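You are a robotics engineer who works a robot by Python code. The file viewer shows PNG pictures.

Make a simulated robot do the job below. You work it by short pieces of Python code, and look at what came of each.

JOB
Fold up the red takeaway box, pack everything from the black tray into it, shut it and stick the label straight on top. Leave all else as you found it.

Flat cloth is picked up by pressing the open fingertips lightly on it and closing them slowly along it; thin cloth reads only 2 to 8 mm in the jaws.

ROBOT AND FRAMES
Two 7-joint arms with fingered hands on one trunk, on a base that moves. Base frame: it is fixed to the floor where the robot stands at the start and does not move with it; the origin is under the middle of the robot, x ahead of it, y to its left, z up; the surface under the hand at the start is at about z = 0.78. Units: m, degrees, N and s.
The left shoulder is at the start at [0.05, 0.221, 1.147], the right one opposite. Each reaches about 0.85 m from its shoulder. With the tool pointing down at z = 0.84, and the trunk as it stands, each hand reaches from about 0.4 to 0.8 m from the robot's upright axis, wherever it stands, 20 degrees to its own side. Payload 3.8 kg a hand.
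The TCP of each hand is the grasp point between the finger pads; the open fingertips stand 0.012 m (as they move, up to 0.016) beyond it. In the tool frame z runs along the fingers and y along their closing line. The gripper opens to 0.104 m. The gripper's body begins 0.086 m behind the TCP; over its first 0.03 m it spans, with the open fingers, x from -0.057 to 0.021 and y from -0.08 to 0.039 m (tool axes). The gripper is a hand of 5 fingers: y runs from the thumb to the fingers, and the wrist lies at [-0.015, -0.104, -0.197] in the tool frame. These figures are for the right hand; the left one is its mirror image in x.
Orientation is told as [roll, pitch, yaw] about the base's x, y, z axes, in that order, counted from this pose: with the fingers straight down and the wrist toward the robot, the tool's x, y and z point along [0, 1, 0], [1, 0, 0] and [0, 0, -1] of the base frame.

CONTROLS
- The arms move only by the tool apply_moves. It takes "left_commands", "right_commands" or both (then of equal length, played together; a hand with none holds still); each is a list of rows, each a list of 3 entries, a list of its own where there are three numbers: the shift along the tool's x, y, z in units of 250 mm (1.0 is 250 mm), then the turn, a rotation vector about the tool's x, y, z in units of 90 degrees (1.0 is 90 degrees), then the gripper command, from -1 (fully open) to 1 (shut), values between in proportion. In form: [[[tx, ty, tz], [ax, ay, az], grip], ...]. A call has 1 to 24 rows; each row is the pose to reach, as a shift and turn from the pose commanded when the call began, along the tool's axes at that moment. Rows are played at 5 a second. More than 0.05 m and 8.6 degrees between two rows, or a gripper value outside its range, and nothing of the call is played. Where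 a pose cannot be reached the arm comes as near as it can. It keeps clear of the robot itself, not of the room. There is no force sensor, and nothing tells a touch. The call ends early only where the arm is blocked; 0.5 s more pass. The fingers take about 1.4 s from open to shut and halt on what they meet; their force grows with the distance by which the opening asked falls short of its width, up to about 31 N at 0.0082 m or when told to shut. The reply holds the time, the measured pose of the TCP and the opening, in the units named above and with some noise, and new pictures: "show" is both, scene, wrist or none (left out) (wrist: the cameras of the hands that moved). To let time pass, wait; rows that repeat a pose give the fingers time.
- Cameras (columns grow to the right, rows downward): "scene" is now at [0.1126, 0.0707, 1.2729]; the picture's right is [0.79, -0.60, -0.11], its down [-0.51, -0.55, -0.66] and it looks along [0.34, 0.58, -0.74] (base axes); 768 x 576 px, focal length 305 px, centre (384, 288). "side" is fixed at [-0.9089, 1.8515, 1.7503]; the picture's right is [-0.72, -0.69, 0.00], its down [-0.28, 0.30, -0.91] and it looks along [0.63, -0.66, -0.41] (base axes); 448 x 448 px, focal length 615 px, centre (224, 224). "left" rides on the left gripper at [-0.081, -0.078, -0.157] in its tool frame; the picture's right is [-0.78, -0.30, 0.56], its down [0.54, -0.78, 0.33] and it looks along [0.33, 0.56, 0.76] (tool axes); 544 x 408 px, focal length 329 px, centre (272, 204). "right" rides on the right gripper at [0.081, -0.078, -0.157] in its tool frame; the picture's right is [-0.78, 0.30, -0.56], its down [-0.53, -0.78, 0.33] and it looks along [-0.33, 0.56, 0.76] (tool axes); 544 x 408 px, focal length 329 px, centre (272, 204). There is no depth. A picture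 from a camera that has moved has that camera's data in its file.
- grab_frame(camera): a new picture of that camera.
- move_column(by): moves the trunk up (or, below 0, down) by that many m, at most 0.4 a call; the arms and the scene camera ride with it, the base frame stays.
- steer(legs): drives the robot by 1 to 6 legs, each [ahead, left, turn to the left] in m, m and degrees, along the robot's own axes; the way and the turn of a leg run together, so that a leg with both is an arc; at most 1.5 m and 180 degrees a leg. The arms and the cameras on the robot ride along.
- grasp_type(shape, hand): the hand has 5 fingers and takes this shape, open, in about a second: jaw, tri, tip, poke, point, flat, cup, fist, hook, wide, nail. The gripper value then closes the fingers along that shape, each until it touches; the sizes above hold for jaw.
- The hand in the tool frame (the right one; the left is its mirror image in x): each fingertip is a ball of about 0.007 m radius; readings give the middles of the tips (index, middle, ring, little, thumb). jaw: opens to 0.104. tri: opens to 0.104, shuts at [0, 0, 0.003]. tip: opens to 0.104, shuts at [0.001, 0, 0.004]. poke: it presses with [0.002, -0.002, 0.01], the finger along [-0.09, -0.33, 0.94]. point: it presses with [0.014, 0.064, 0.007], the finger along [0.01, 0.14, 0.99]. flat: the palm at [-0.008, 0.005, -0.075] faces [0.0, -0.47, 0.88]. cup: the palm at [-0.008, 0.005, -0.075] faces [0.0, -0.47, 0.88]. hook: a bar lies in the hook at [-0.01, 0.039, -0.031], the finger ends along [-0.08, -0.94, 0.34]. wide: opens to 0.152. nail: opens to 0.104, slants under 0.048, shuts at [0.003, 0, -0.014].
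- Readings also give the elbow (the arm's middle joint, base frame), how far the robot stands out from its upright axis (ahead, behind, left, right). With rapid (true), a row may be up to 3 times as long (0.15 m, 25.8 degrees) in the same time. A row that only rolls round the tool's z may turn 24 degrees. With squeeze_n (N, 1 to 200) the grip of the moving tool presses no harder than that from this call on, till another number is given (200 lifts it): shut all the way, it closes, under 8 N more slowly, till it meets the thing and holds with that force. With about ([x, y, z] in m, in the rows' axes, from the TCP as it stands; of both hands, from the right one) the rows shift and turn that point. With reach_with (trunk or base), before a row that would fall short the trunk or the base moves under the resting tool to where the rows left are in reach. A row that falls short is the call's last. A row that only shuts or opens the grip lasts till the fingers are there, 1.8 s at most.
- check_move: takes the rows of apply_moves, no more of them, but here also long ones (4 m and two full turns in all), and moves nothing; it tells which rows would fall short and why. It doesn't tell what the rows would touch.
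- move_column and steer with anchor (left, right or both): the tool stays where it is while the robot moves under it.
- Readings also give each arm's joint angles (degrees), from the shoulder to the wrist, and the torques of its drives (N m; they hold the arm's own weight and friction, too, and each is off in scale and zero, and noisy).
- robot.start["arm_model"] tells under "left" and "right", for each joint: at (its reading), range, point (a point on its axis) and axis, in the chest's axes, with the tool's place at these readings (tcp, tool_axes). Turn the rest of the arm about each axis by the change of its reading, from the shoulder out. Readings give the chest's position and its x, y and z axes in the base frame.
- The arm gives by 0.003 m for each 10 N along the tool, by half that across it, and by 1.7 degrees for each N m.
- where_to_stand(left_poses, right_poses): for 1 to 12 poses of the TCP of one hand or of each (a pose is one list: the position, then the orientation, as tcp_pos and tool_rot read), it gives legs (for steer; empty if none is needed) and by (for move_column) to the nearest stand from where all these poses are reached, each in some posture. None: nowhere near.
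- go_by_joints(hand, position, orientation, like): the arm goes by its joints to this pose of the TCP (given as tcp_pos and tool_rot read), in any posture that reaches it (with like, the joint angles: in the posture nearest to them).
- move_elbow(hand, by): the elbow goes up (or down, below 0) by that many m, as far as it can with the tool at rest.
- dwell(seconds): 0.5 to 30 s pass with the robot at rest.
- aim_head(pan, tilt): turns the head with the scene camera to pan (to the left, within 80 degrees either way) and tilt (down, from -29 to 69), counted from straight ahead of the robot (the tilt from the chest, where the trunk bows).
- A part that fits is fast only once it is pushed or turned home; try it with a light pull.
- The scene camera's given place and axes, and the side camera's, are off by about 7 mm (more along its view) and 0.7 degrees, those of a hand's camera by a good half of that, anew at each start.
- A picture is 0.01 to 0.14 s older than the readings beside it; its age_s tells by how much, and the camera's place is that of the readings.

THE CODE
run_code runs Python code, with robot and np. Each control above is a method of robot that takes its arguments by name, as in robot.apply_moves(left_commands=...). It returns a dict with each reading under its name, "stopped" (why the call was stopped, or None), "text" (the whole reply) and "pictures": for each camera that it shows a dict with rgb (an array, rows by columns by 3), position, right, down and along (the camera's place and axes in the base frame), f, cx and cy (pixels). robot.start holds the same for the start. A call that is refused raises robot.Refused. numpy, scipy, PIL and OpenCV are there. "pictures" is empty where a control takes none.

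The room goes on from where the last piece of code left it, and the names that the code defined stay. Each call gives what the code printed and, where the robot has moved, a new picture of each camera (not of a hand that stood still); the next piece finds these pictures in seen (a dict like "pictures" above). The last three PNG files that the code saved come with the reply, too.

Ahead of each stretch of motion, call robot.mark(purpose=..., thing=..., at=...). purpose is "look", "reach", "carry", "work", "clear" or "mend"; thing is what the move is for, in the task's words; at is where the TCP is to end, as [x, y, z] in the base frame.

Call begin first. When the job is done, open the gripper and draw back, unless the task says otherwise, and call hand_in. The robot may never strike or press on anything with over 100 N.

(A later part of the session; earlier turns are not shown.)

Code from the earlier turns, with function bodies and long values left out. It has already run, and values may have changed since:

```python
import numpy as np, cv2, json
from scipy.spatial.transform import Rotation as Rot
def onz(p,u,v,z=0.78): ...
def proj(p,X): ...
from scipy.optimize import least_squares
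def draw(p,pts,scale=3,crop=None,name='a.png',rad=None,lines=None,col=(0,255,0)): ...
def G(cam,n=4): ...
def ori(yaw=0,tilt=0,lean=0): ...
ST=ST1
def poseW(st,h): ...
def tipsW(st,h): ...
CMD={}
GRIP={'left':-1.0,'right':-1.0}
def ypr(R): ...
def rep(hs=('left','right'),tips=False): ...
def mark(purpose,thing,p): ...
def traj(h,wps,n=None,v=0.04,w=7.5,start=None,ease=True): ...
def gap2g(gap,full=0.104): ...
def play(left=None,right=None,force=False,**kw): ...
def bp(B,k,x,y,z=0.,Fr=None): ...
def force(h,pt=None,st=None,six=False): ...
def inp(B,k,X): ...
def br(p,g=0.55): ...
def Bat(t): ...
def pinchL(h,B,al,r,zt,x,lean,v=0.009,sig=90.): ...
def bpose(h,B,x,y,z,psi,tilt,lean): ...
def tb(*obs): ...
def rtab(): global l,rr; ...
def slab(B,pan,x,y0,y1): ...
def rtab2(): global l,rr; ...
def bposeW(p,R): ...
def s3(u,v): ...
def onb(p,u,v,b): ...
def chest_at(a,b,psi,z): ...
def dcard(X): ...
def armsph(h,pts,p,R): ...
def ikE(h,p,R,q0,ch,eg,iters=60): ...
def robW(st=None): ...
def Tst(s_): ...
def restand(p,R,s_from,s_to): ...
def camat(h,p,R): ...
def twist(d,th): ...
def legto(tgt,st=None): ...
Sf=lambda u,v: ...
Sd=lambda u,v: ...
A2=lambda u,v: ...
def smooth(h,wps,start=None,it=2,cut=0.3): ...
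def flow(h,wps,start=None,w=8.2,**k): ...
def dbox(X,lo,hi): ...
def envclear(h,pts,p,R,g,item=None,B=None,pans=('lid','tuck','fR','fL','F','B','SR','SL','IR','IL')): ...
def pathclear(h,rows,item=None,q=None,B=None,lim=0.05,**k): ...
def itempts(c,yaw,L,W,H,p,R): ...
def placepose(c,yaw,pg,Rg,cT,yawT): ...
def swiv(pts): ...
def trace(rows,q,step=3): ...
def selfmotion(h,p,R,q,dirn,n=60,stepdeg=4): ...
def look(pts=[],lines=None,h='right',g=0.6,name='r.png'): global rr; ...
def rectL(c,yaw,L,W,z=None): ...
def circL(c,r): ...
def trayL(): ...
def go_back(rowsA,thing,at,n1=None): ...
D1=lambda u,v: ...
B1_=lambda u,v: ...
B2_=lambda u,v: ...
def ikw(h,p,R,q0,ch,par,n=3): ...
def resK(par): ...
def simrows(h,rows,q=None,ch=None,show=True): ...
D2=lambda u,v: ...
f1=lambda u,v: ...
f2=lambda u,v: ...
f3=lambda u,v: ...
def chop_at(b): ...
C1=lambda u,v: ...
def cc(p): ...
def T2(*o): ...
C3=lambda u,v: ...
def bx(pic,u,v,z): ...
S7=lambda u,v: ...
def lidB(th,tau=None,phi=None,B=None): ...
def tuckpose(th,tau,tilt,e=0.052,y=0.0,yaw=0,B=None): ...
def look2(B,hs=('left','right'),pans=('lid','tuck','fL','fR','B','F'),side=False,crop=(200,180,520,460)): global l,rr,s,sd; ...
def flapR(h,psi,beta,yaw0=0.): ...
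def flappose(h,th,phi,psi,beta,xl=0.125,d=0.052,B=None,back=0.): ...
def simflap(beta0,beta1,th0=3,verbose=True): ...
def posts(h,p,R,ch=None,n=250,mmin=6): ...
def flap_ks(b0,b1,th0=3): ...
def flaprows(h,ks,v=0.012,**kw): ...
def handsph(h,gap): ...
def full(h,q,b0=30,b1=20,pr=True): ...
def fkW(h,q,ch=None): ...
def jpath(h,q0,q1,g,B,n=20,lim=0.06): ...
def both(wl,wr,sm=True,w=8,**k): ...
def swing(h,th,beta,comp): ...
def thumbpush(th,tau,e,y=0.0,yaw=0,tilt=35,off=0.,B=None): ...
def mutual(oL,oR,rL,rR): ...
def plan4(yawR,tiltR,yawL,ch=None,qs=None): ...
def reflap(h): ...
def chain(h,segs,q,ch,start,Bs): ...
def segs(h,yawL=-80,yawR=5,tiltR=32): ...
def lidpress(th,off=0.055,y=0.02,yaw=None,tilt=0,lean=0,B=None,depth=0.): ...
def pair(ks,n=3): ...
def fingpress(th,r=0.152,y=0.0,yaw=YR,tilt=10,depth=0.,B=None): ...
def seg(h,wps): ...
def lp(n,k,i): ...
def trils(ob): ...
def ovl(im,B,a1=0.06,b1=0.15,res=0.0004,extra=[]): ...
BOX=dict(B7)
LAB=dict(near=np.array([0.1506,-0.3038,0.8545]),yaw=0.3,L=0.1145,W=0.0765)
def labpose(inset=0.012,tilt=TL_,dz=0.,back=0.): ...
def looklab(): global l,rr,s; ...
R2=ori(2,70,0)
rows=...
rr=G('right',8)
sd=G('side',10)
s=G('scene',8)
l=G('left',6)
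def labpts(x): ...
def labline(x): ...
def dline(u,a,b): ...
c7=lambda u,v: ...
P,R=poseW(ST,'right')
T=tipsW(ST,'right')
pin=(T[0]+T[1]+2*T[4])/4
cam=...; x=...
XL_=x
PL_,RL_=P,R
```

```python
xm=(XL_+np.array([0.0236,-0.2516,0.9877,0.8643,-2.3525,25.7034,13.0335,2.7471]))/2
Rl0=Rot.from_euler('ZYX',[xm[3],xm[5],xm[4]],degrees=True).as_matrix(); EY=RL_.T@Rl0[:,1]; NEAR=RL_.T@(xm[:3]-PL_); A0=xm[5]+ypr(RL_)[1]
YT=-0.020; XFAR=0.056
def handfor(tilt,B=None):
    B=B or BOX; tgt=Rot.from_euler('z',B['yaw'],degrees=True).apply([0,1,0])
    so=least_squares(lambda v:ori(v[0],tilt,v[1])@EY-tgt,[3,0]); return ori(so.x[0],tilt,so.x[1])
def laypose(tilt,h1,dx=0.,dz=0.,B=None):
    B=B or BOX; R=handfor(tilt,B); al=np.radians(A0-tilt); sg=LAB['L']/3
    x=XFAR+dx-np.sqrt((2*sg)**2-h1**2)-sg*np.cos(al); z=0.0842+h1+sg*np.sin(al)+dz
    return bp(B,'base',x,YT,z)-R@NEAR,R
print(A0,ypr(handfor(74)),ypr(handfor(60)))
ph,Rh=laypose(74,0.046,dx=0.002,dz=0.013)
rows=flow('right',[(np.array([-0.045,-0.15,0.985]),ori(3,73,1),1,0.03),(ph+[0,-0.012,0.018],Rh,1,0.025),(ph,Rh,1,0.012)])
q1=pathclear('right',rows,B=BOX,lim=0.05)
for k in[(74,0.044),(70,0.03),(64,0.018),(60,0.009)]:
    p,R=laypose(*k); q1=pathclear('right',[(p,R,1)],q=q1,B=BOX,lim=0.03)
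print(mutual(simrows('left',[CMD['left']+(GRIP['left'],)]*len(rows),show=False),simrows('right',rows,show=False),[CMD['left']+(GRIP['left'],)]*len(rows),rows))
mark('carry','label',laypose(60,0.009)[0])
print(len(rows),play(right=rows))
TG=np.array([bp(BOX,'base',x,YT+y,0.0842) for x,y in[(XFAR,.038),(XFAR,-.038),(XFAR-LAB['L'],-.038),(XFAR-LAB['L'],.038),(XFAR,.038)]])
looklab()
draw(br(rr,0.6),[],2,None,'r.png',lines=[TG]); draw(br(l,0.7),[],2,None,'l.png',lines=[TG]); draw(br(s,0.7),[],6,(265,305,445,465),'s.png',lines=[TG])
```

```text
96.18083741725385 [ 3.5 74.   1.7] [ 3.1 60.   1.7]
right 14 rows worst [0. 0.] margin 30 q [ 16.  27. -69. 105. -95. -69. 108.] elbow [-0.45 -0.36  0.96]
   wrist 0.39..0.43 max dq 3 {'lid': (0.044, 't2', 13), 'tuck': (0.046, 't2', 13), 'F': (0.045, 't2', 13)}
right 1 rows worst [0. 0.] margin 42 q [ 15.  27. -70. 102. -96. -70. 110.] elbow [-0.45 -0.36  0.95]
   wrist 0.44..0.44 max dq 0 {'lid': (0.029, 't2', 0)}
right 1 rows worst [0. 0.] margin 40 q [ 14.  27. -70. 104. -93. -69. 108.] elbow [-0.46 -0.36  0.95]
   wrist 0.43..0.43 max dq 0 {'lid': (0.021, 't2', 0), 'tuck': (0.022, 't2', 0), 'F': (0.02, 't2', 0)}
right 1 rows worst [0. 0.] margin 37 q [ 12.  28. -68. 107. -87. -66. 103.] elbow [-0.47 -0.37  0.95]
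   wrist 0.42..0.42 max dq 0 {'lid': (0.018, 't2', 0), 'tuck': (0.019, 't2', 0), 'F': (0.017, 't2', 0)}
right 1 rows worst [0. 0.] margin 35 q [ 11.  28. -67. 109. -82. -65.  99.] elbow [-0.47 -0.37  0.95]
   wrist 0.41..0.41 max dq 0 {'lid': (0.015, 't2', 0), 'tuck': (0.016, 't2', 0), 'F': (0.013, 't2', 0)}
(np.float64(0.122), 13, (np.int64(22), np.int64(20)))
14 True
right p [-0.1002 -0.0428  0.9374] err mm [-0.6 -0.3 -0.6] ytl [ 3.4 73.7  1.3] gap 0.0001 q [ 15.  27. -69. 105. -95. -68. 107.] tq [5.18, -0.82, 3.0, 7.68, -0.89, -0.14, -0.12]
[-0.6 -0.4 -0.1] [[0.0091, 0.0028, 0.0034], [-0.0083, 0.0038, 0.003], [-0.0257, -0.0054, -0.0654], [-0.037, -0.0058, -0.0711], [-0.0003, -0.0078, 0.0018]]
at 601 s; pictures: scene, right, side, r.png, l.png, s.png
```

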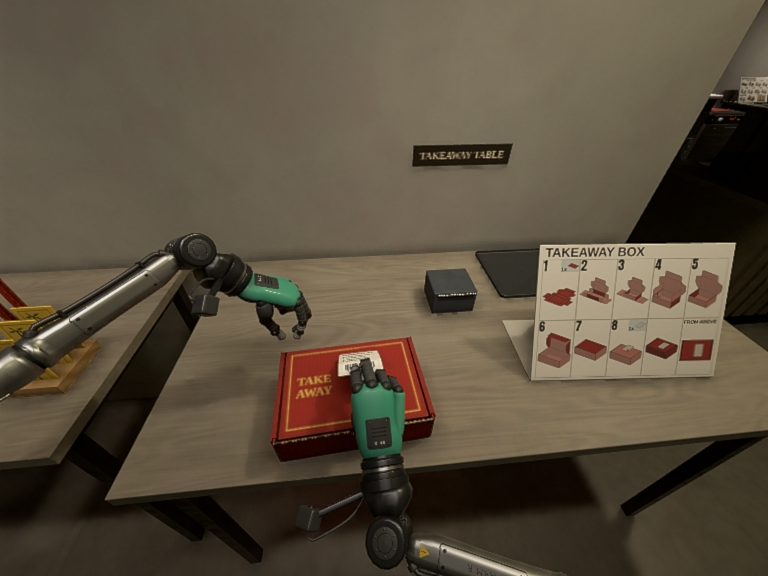

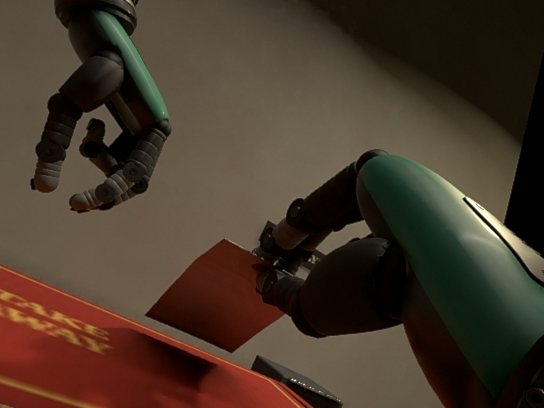

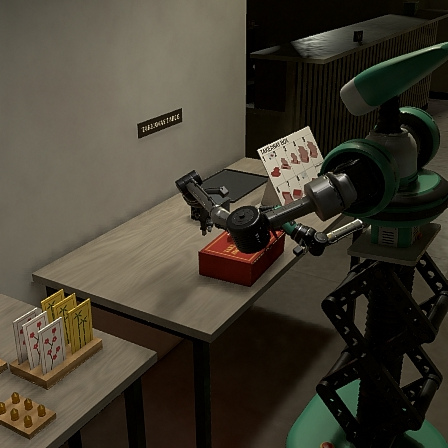

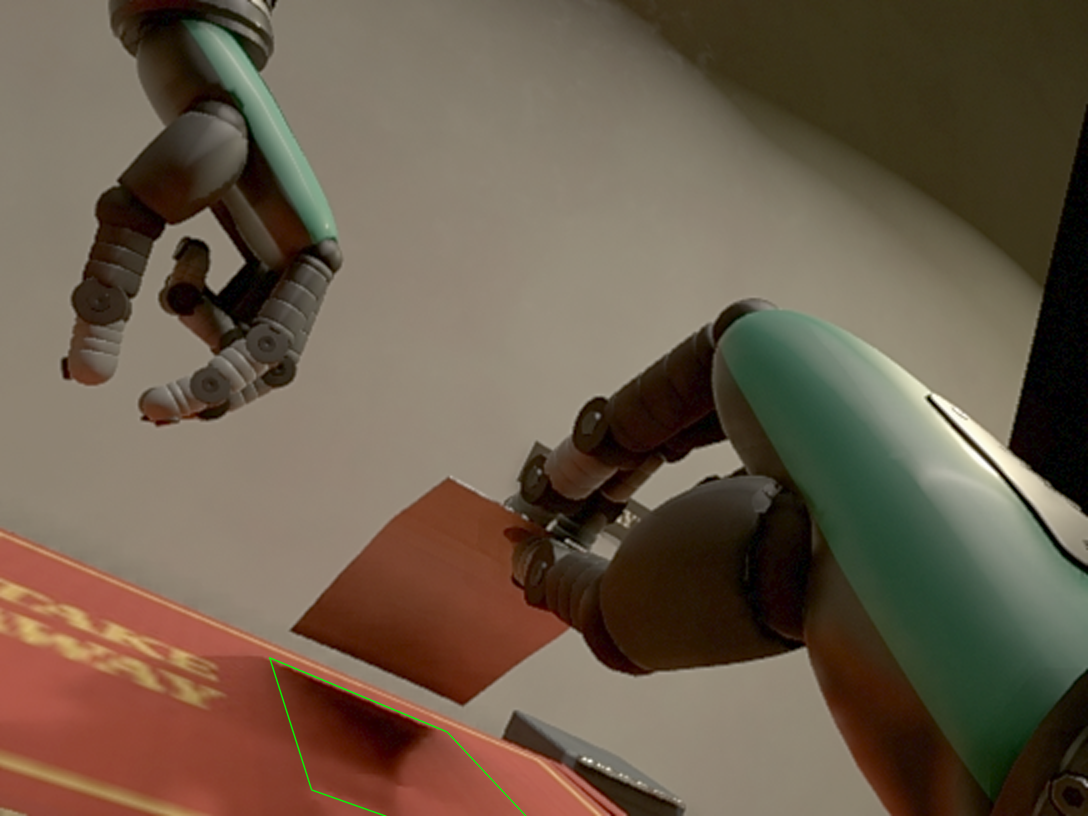

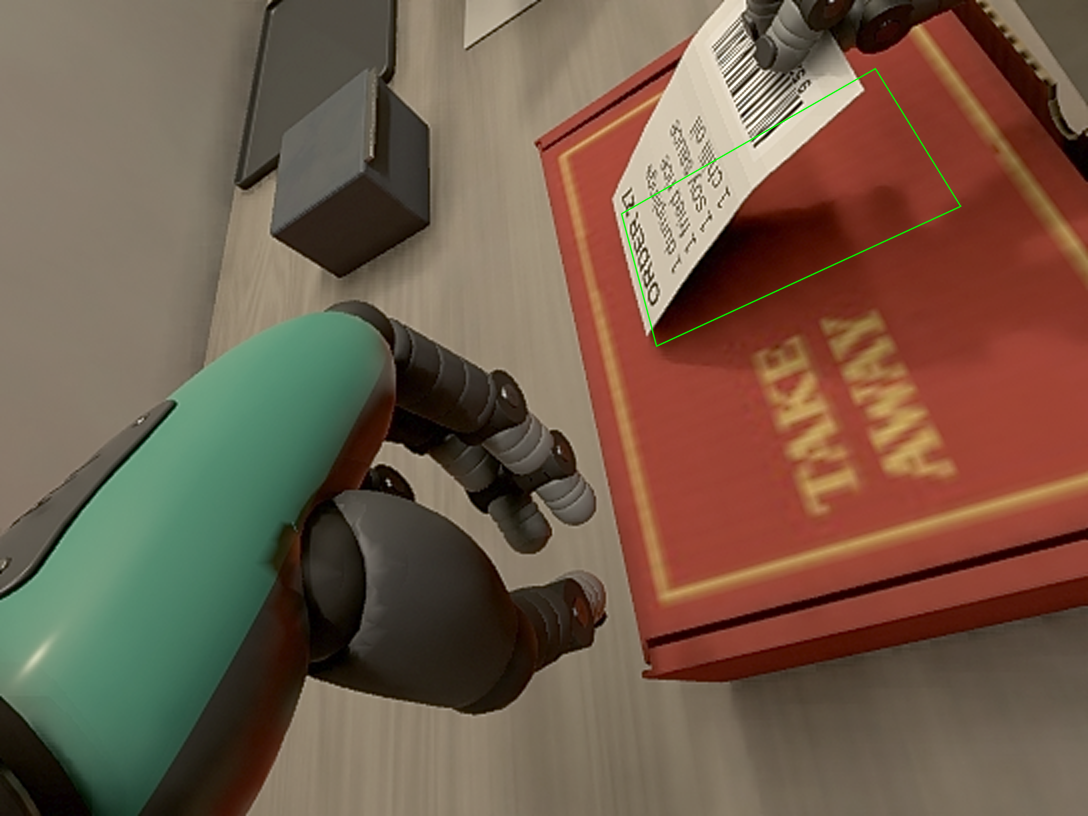

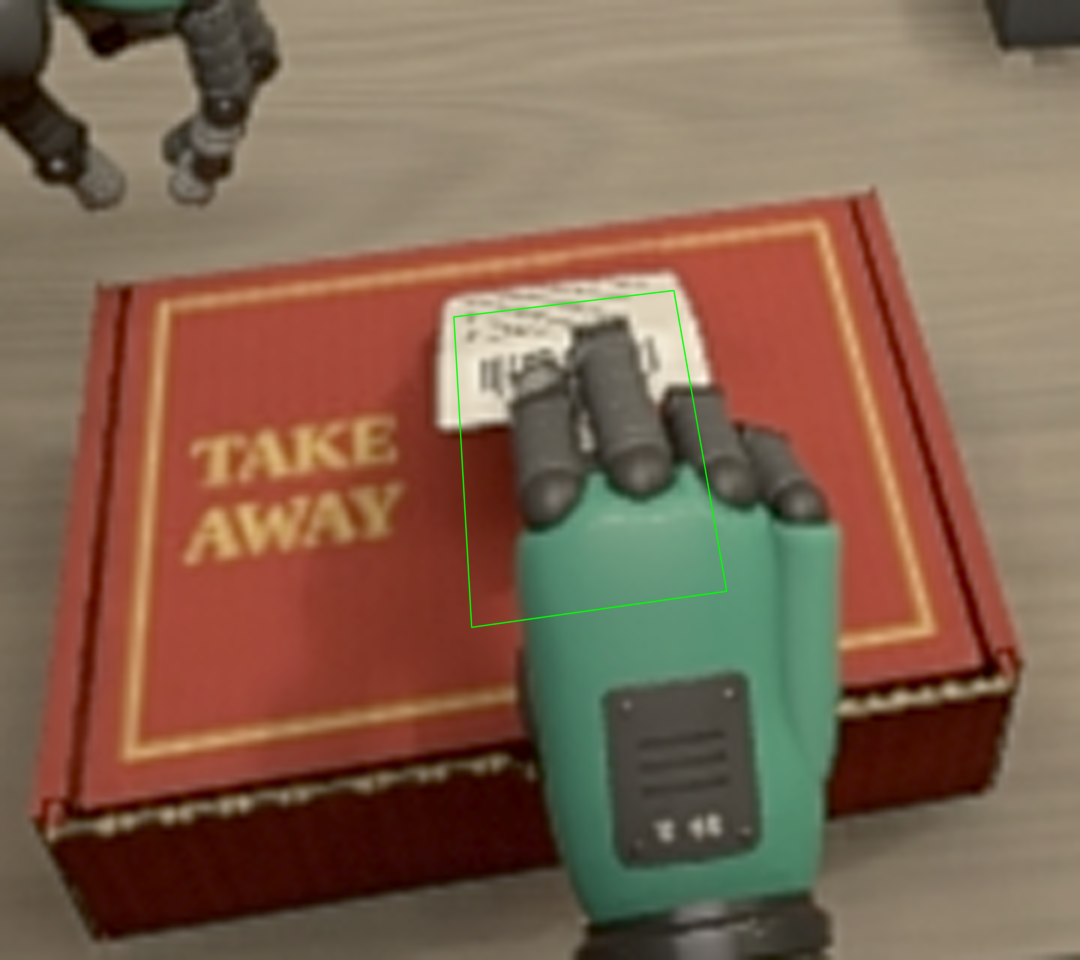

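```python
l=G('left',8); rr=G('right',8)
P,R=poseW(ST,'right')
def res(x):
    A,B=labpts(x); a=proj(l,A); b=proj(l,B); cam=dict(rr,cx=rr['cx']+x[8],cy=rr['cy']+x[9]); ar=proj(cam,A); br_=proj(cam,B)
    r=list(a[0]-np.array([864,89])/2)+list(a[3]-np.array([646.5,335])/2)+list(b[3]-np.array([612,198])/2)+list((a[1]-np.array([751,192])/2)*0.4)+[dline(np.array([700,30])/2,b[0],b[1]),dline(np.array([650,120])/2,b[1],b[2])]
    r+=list(ar[0]-np.array([449,476])/2)+list(ar[3]-np.array([290,630])/2)+list(br_[3]-np.array([463,705])/2)+[x[8]/3,(x[9]+2)/3]
    return np.array(r)
so=least_squares(res,list(P+R@NEAR)+[3,0,22,13,3,0,0],x_scale=[.001]*3+[1]*7); x=so.x; A,B=labpts(x)
print(x.round(4),so.fun.round(1)); print('far L,R',inp(BOX,'base',A[3]).round(4),inp(BOX,'base',B[3]).round(4),'near',inp(BOX,'base',x[:3]).round(4))
ey=A[3]-B[3]; print('edge yaw',np.degrees(np.arctan2(-ey[0],ey[1])).round(2),'roll',np.degrees(np.arcsin(ey[2]/np.linalg.norm(ey))).round(2))
g=[onz(l,u/2,v/2,0.8655) for u,v in[(563,157),(664,599),(1085,481)]]; d=g[1]-g[0]; e=g[1]-g[2]; print('border yaw',np.degrees(np.arctan2(-d[0],d[1])).round(2),np.degrees(np.arctan2(e[1],e[0])).round(2),[inp(BOX,'base',k).round(4) for k in g])
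draw(br(l,0.7),[],4,(260,0,500,220),'l.png',lines=labline(x))
```

```text
[-0.1063 -0.0436  0.9377  2.8524 -0.3904 21.8487 15.5073  2.3504  1.3358 -1.1136] [-0.3 -0.1  0.1 -0.1  0.   0.3  0.3 -0.7 -0.1 -0.  -0.3  0.2 -0.6 -0.2  0.8 -0.   0.4  0.3]
far L,R [0.0556 0.0176 0.0942] [ 0.0552 -0.0589  0.0947] near [-0.0397 -0.0197  0.1562]
edge yaw 3.0 roll -0.36
border yaw 3.78 3.68 [array([ 0.0789, -0.1157,  0.084 ]), array([0.077 , 0.1167, 0.084 ]), array([-0.0498,  0.1158,  0.084 ])]
at 601 s; pictures: l.png
```

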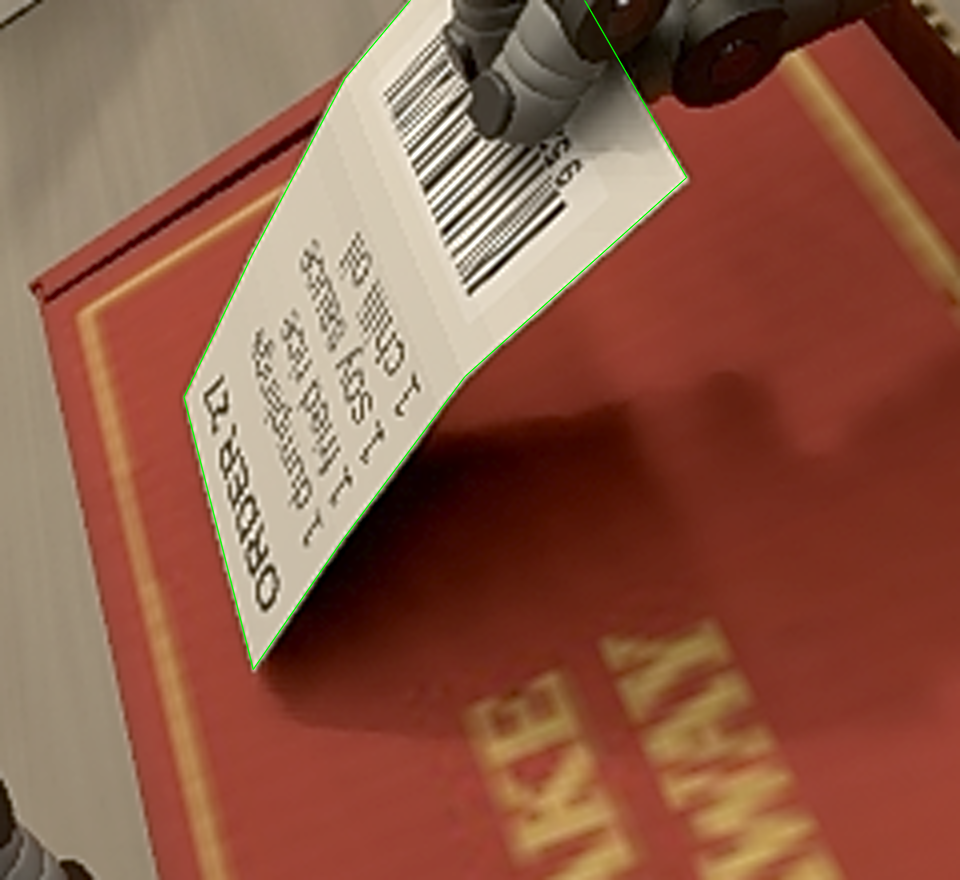

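```python
BOX['yaw']=3.7; BL=dict(BOX,yaw=3.7)
def laypose(tilt,h1,dx=0.,dz=0.,dyaw=0.3):
    R=Rot.from_euler('z',dyaw,degrees=True).as_matrix()@handfor(tilt,BOX); al=np.radians(A0-tilt); sg=LAB['L']/3
    x=XFAR+dx-np.sqrt((2*sg)**2-h1**2)-sg*np.cos(al); z=0.0842+h1+sg*np.sin(al)+dz
    return bp(BOX,'base',x,YT,z)-R@NEAR,R
GP_=gap2g(0.012)
def dab(x,y,hgt,yaw=-84,tilt=-2,gap=0.012):
    R=ori(BOX['yaw']+yaw,tilt,0); return bp(BOX,'base',x,y,0.0850+0.007+hgt)-R@[0,0,0.0035],R
R_=seg('right',[laypose(74,0.047,dx=0.002,dz=0.001)+(1,3),laypose(73,0.038,dx=0.001)+(1,2),laypose(70,0.028)+(1,2),laypose(65,0.018)+(1,3),laypose(60,0.009)+(1,3)])
L_=traj('left',smooth('left',[dab(0.042,0.03,0.05)+(GP_,0.02),dab(0.038,YT,0.03)+(GP_,0.012)]),n=len(R_))
print(len(R_),len(L_),mutual(simrows('left',L_),simrows('right',R_),L_,R_)); pathclear('right',R_,B=BOX,lim=0.03)
print(play(left=L_,right=R_))
TG=np.array([bp(BOX,'base',x,YT+y,0.0842) for x,y in[(XFAR,.038),(XFAR,-.038),(XFAR-LAB['L'],-.038),(XFAR-LAB['L'],.038),(XFAR,.038)]])
looklab()
draw(br(rr,0.6),[],2,None,'r.png',lines=[TG]); draw(br(l,0.7),[],2,None,'l.png',lines=[TG]); draw(br(s,0.7),[],6,(265,305,445,465),'s.png',lines=[TG])
```

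```text
left 13 rows worst [0. 0.] margin 46 q [ 63.  26. -64.  82.  80. -66. -35.] elbow [-0.27  0.29  1.09]
right 13 rows worst [0. 0.] margin 35 q [ 11.  28. -67. 109. -82. -64. 100.] elbow [-0.47 -0.37  0.95]
13 13 (np.float64(0.058), 12, (np.int64(20), np.int64(25)))
right 13 rows worst [0. 0.] margin 35 q [ 11.  28. -67. 109. -82. -64. 100.] elbow [-0.47 -0.37  0.95]
   wrist 0.41..0.43 max dq 2 {'lid': (0.015, 't2', 12), 'tuck': (0.016, 't2', 12), 'F': (0.013, 't2', 12)}
True
right p [-0.1129 -0.0436  0.8947] err mm [-0.7 -0.1 -0.2] ytl [ 3.7 59.8  1.6] gap 0.0001 q [ 12.  28. -68. 110. -82. -65.  99.] tq [4.22, -0.96, 3.01, 7.91, -0.93, 0.05, -0.1]
[-1.2 -1.   0.2] [[0.0091, 0.0028, 0.0034], [-0.0083, 0.0038, 0.003], [-0.0247, -0.0046, -0.0659], [-0.037, -0.0058, -0.0711], [-0.0003, -0.0078, 0.0018]]
at 604 s; pictures: scene, right, left, side, r.png, l.png, s.png
```

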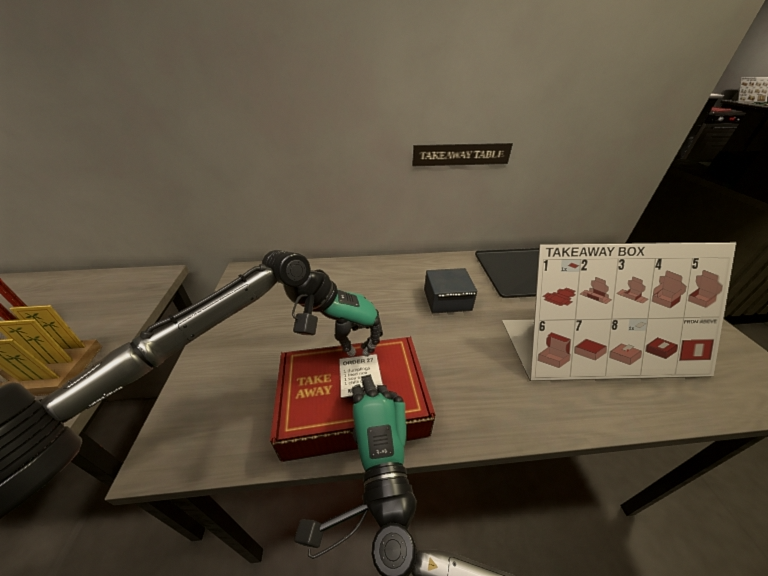

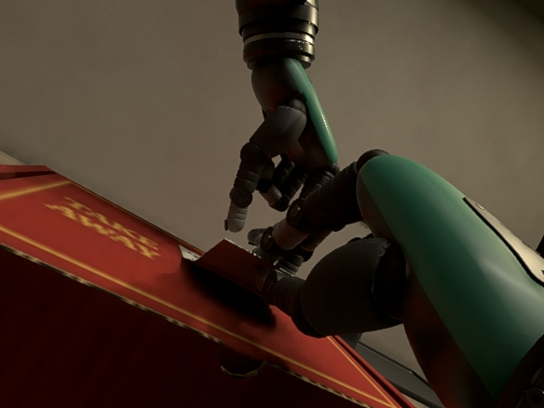

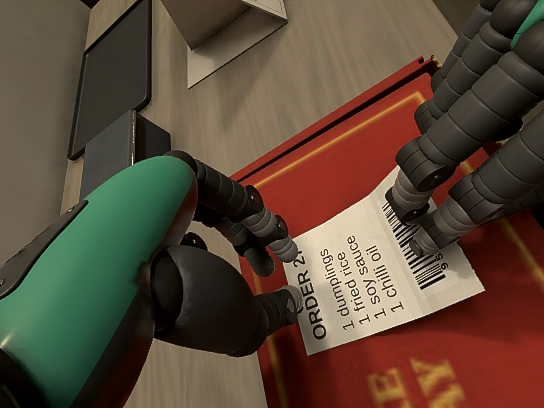

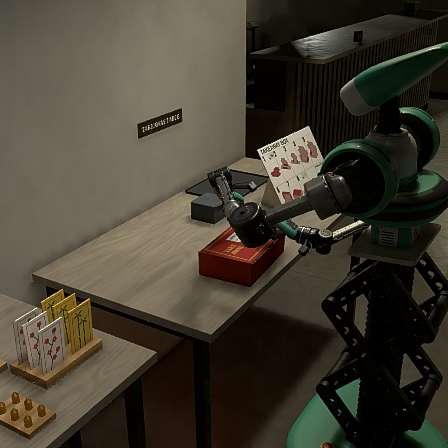

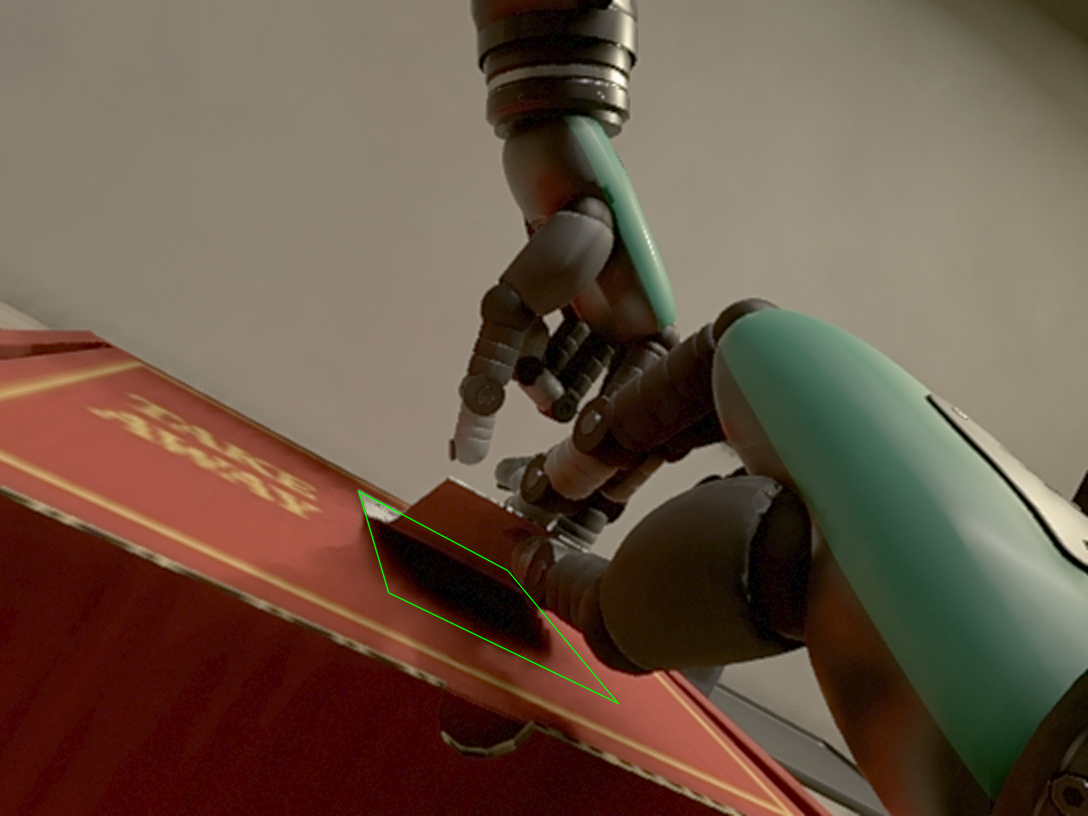

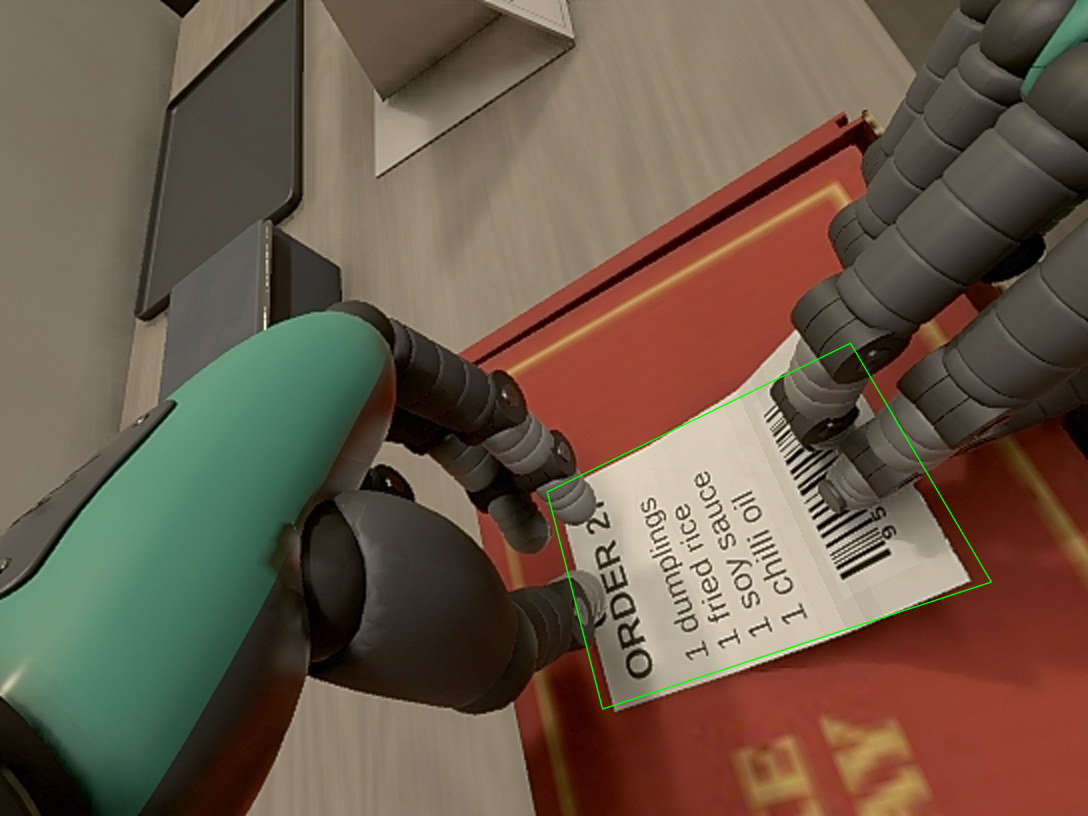

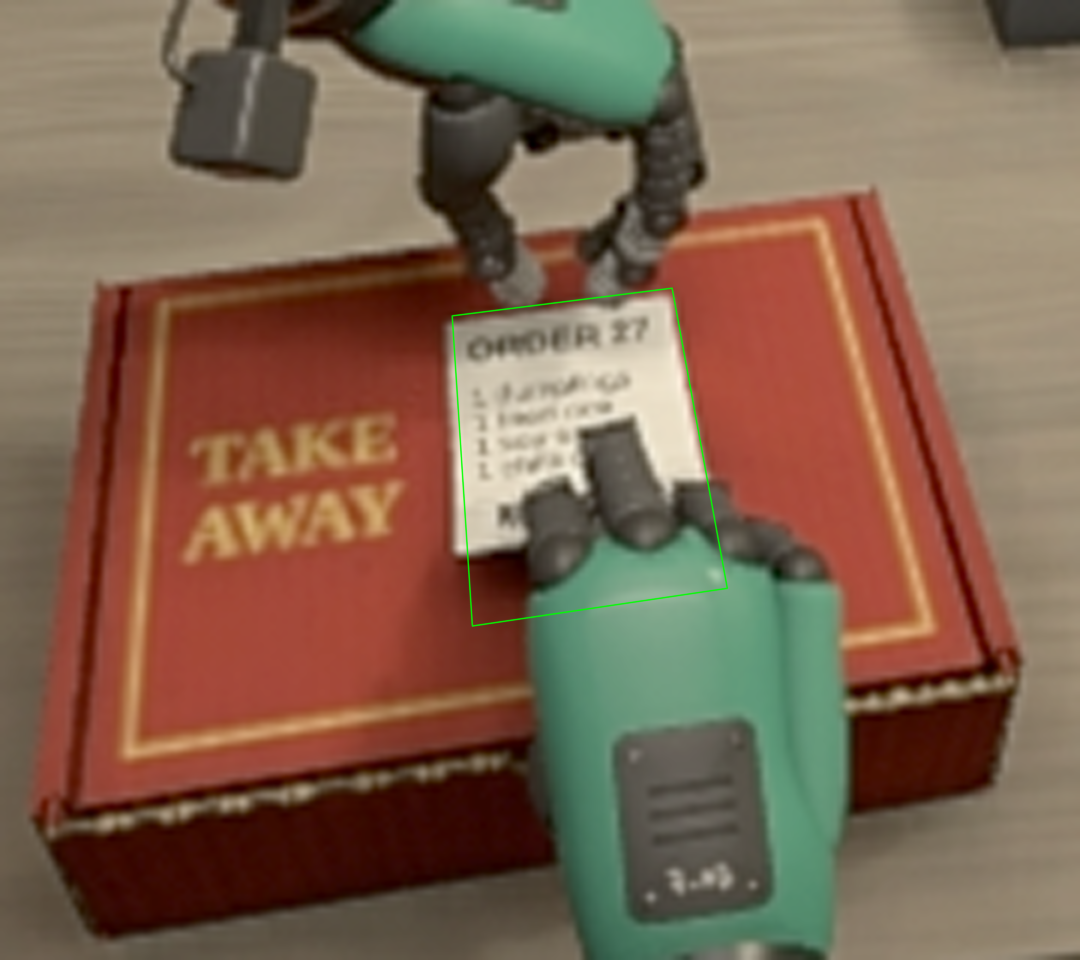

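```python
p1,R1=dab(0.036,YT+0.001,-0.0035)
mark('work','label',p1)
rows=traj('left',[dab(0.036,YT+0.001,0.006)+(GP_,0.01),(p1,R1,GP_,0.0032)]); rows+=[rows[-1]]*2
print(len(rows),play(left=rows))
rep(); print(force('left'),force('right'),np.array([inp(BOX,'base',t) for t in tipsW(ST,'left')])[[0,1,4]].round(4).tolist())
rr=G('right',4); l=G('left',4); s=G('scene',4)
draw(br(rr,0.6),[],4,(130,180,380,380),'r.png'); draw(br(l,0.7),[],2,None,'l.png',lines=[TG]); draw(br(s,0.7),[],6,(265,305,445,465),'s.png',lines=[TG])
```

```text
9 True
left p [-0.0312 -0.0396  0.8778] err mm [-0.6 -1.2  4.3] ytl [-80.2  -1.3  -0.3] gap 0.0098 q [ 60.  26. -65.  80.  79. -63. -37.] tq [12.1, 1.0, 4.57, 2.6, -0.15, 0.2, -0.21]
right p [-0.1129 -0.0434  0.8951] err mm [-0.8  0.   0.2] ytl [ 3.7 59.9  1.6] gap 0.0001 q [ 12.  28. -68. 109. -82. -65. 100.] tq [4.29, -0.53, 2.31, 7.74, -0.99, 0.11, -0.09]
[-0.8 -1.   5.8] [ 0.1 -1.   0.1] [[0.0279, -0.0338, 0.0922], [0.0457, -0.0305, 0.0921], [0.0338, -0.0066, 0.0934]]
at 606 s; pictures: scene, left, side, r.png, l.png, s.png
```

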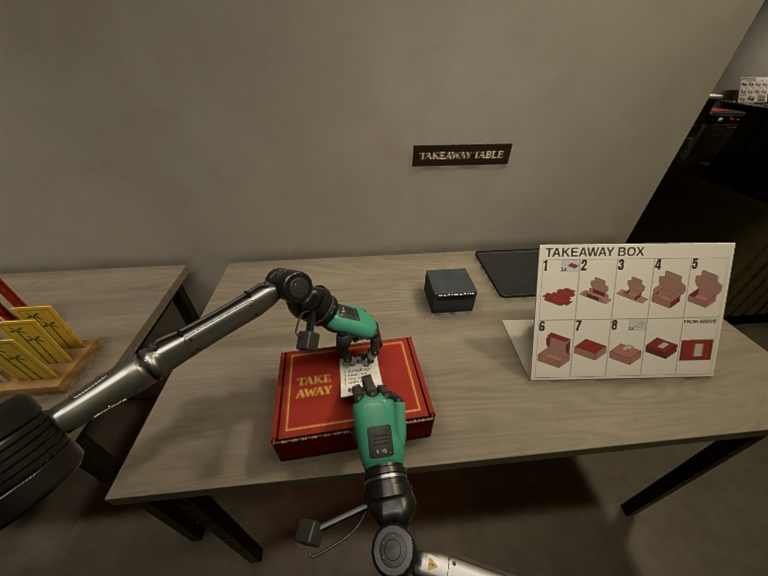

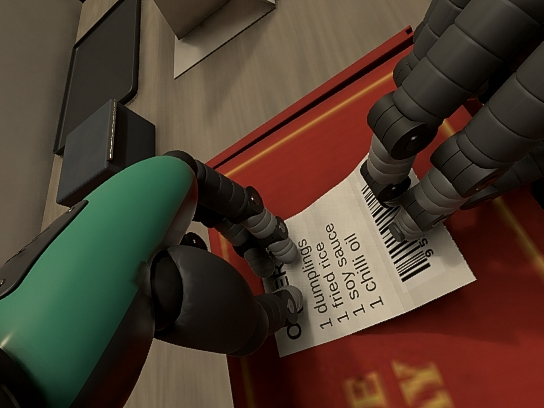

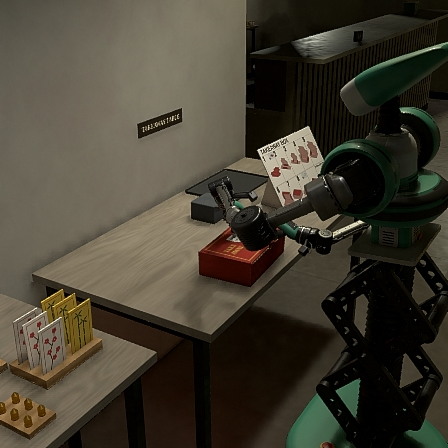

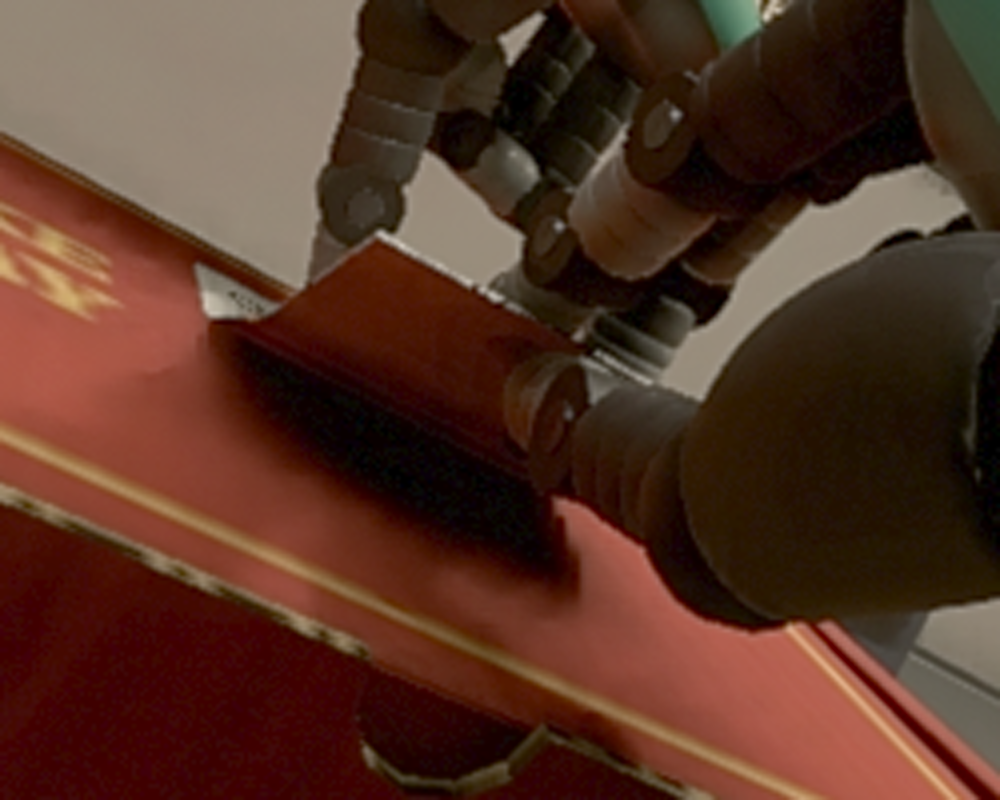

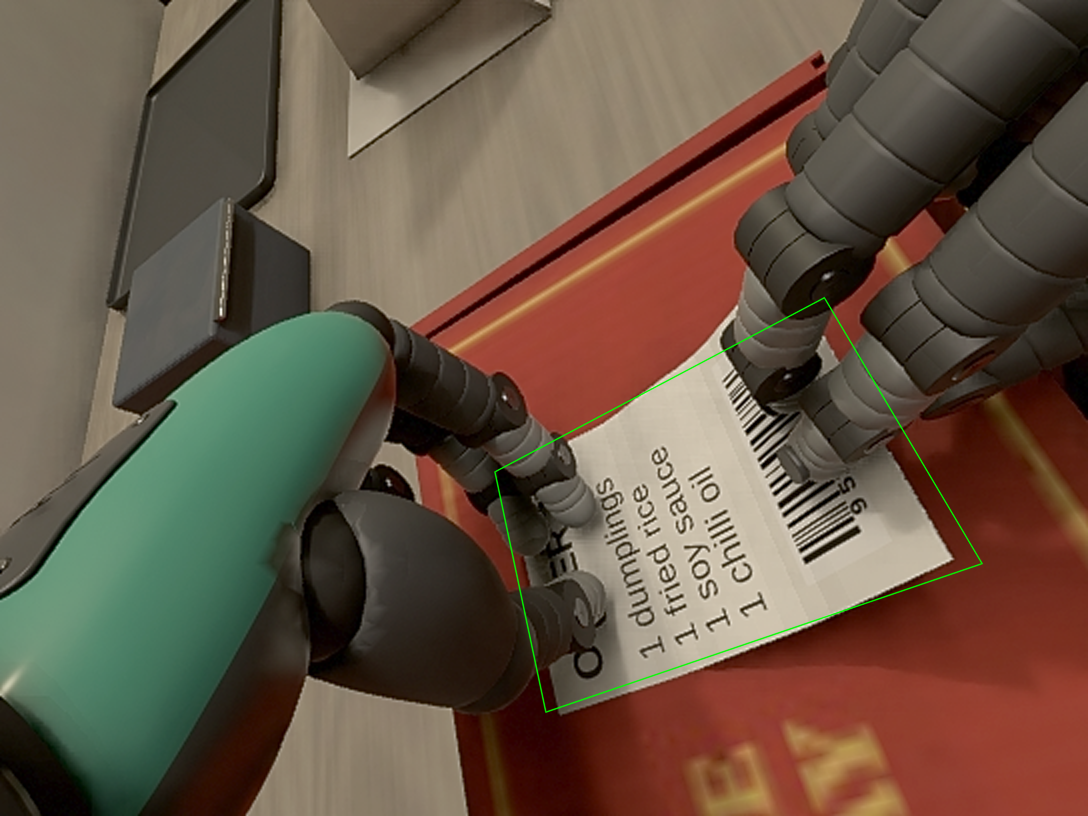

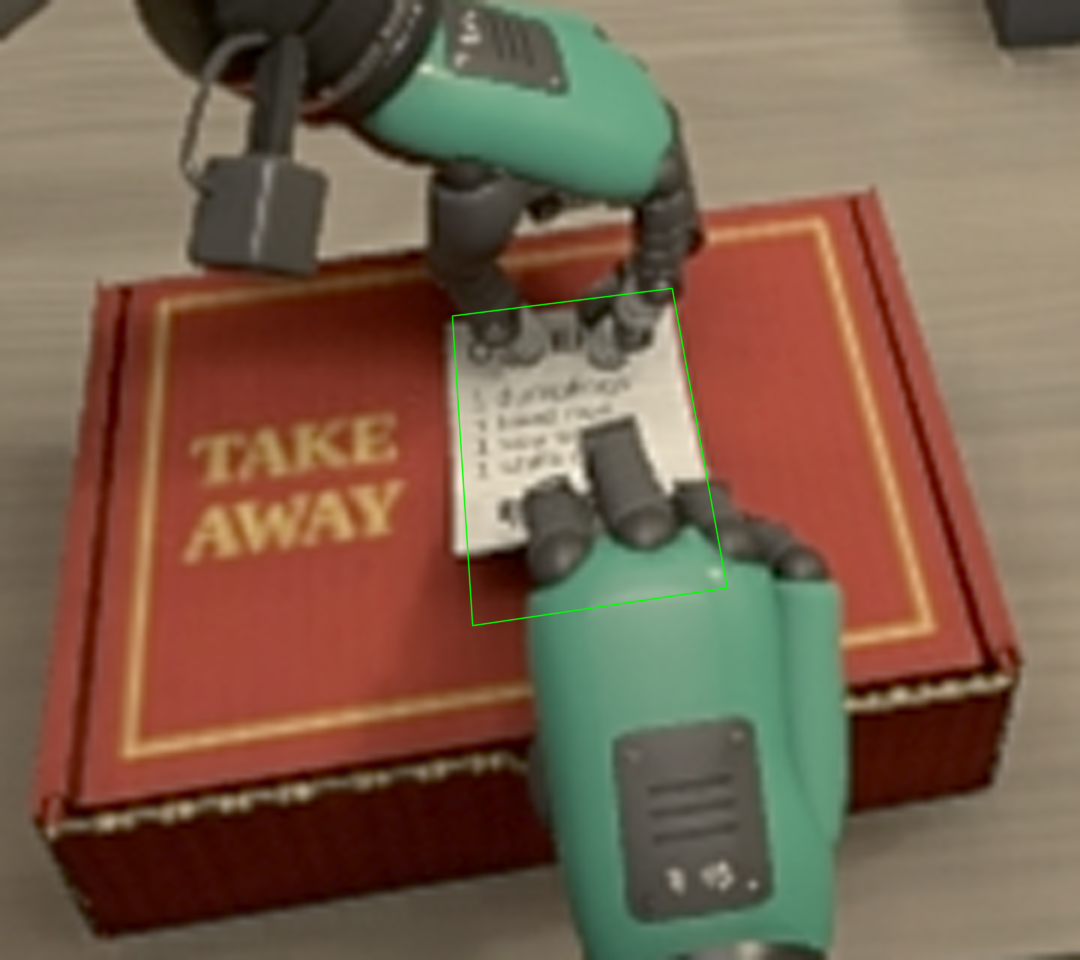

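```python
P,R=CMD['right']; back=Rot.from_euler('z',BOX['yaw'],degrees=True).apply([-1,0,0]); up=np.array([0,0,1.])
pe=P+back*0.07+up*0.022+[0,-0.01,0]
R_=[(P+up*0.001,R,gap2g(0.008)),(P+back*0.002+up*0.002,R,gap2g(0.013))]
R_+=traj('right',[(P+back*0.025+up*0.003,R,gap2g(0.014),0.007),(pe,ori(3,56,0),gap2g(0.03),0.018)],start=R_[-1])
pl,Rl=dab(0.036,YT+0.001,-0.0055); L_=[(pl,Rl,GP_)]*len(R_)
pathclear('right',R_,B=BOX,lim=0.03)
mark('clear','label',pe)
print(len(R_),play(left=L_,right=R_))
rep(); print(force('left'),force('right'))
rr=G('right',4); l=G('left',4); s=G('scene',4)
draw(br(rr,0.6),[],4,(100,150,350,350),'r.png'); draw(br(l,0.7),[],2,None,'l.png',lines=[TG]); draw(br(s,0.7),[],6,(265,305,445,465),'s.png',lines=[TG])
```

```text
right 10 rows worst [0. 0.] margin 20 q [  4.  34. -70. 124. -82. -70.  90.] elbow [-0.5  -0.4   0.96]
   wrist 0.35..0.41 max dq 4 {'lid': (0.012, 't0', 1), 'tuck': (0.015, 't2', 0), 'F': (0.013, 't2', 1)}
10 True
left p [-0.0321 -0.0409  0.8771] err mm [-1.5 -2.4  5.6] ytl [-80.4  -1.2  -0.1] gap 0.0101 q [ 60.  26. -65.  80.  79. -63. -37.] tq [10.46, 1.29, 3.45, 1.44, -0.54, -0.28, -0.22]
right p [-0.1831 -0.057   0.9163] err mm [-1.1  1.  -0.6] ytl [ 3.1 56.  -0.1] gap 0.0301 q [  4.  34. -70. 124. -82. -69.  90.] tq [2.35, 0.3, 1.82, 8.01, -1.02, 0.17, -0.14]
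[-0.5 -2.4  9. ] [-0.6 -0.7  0.1]
at 610 s; pictures: scene, right, side, r.png, l.png, s.png
```

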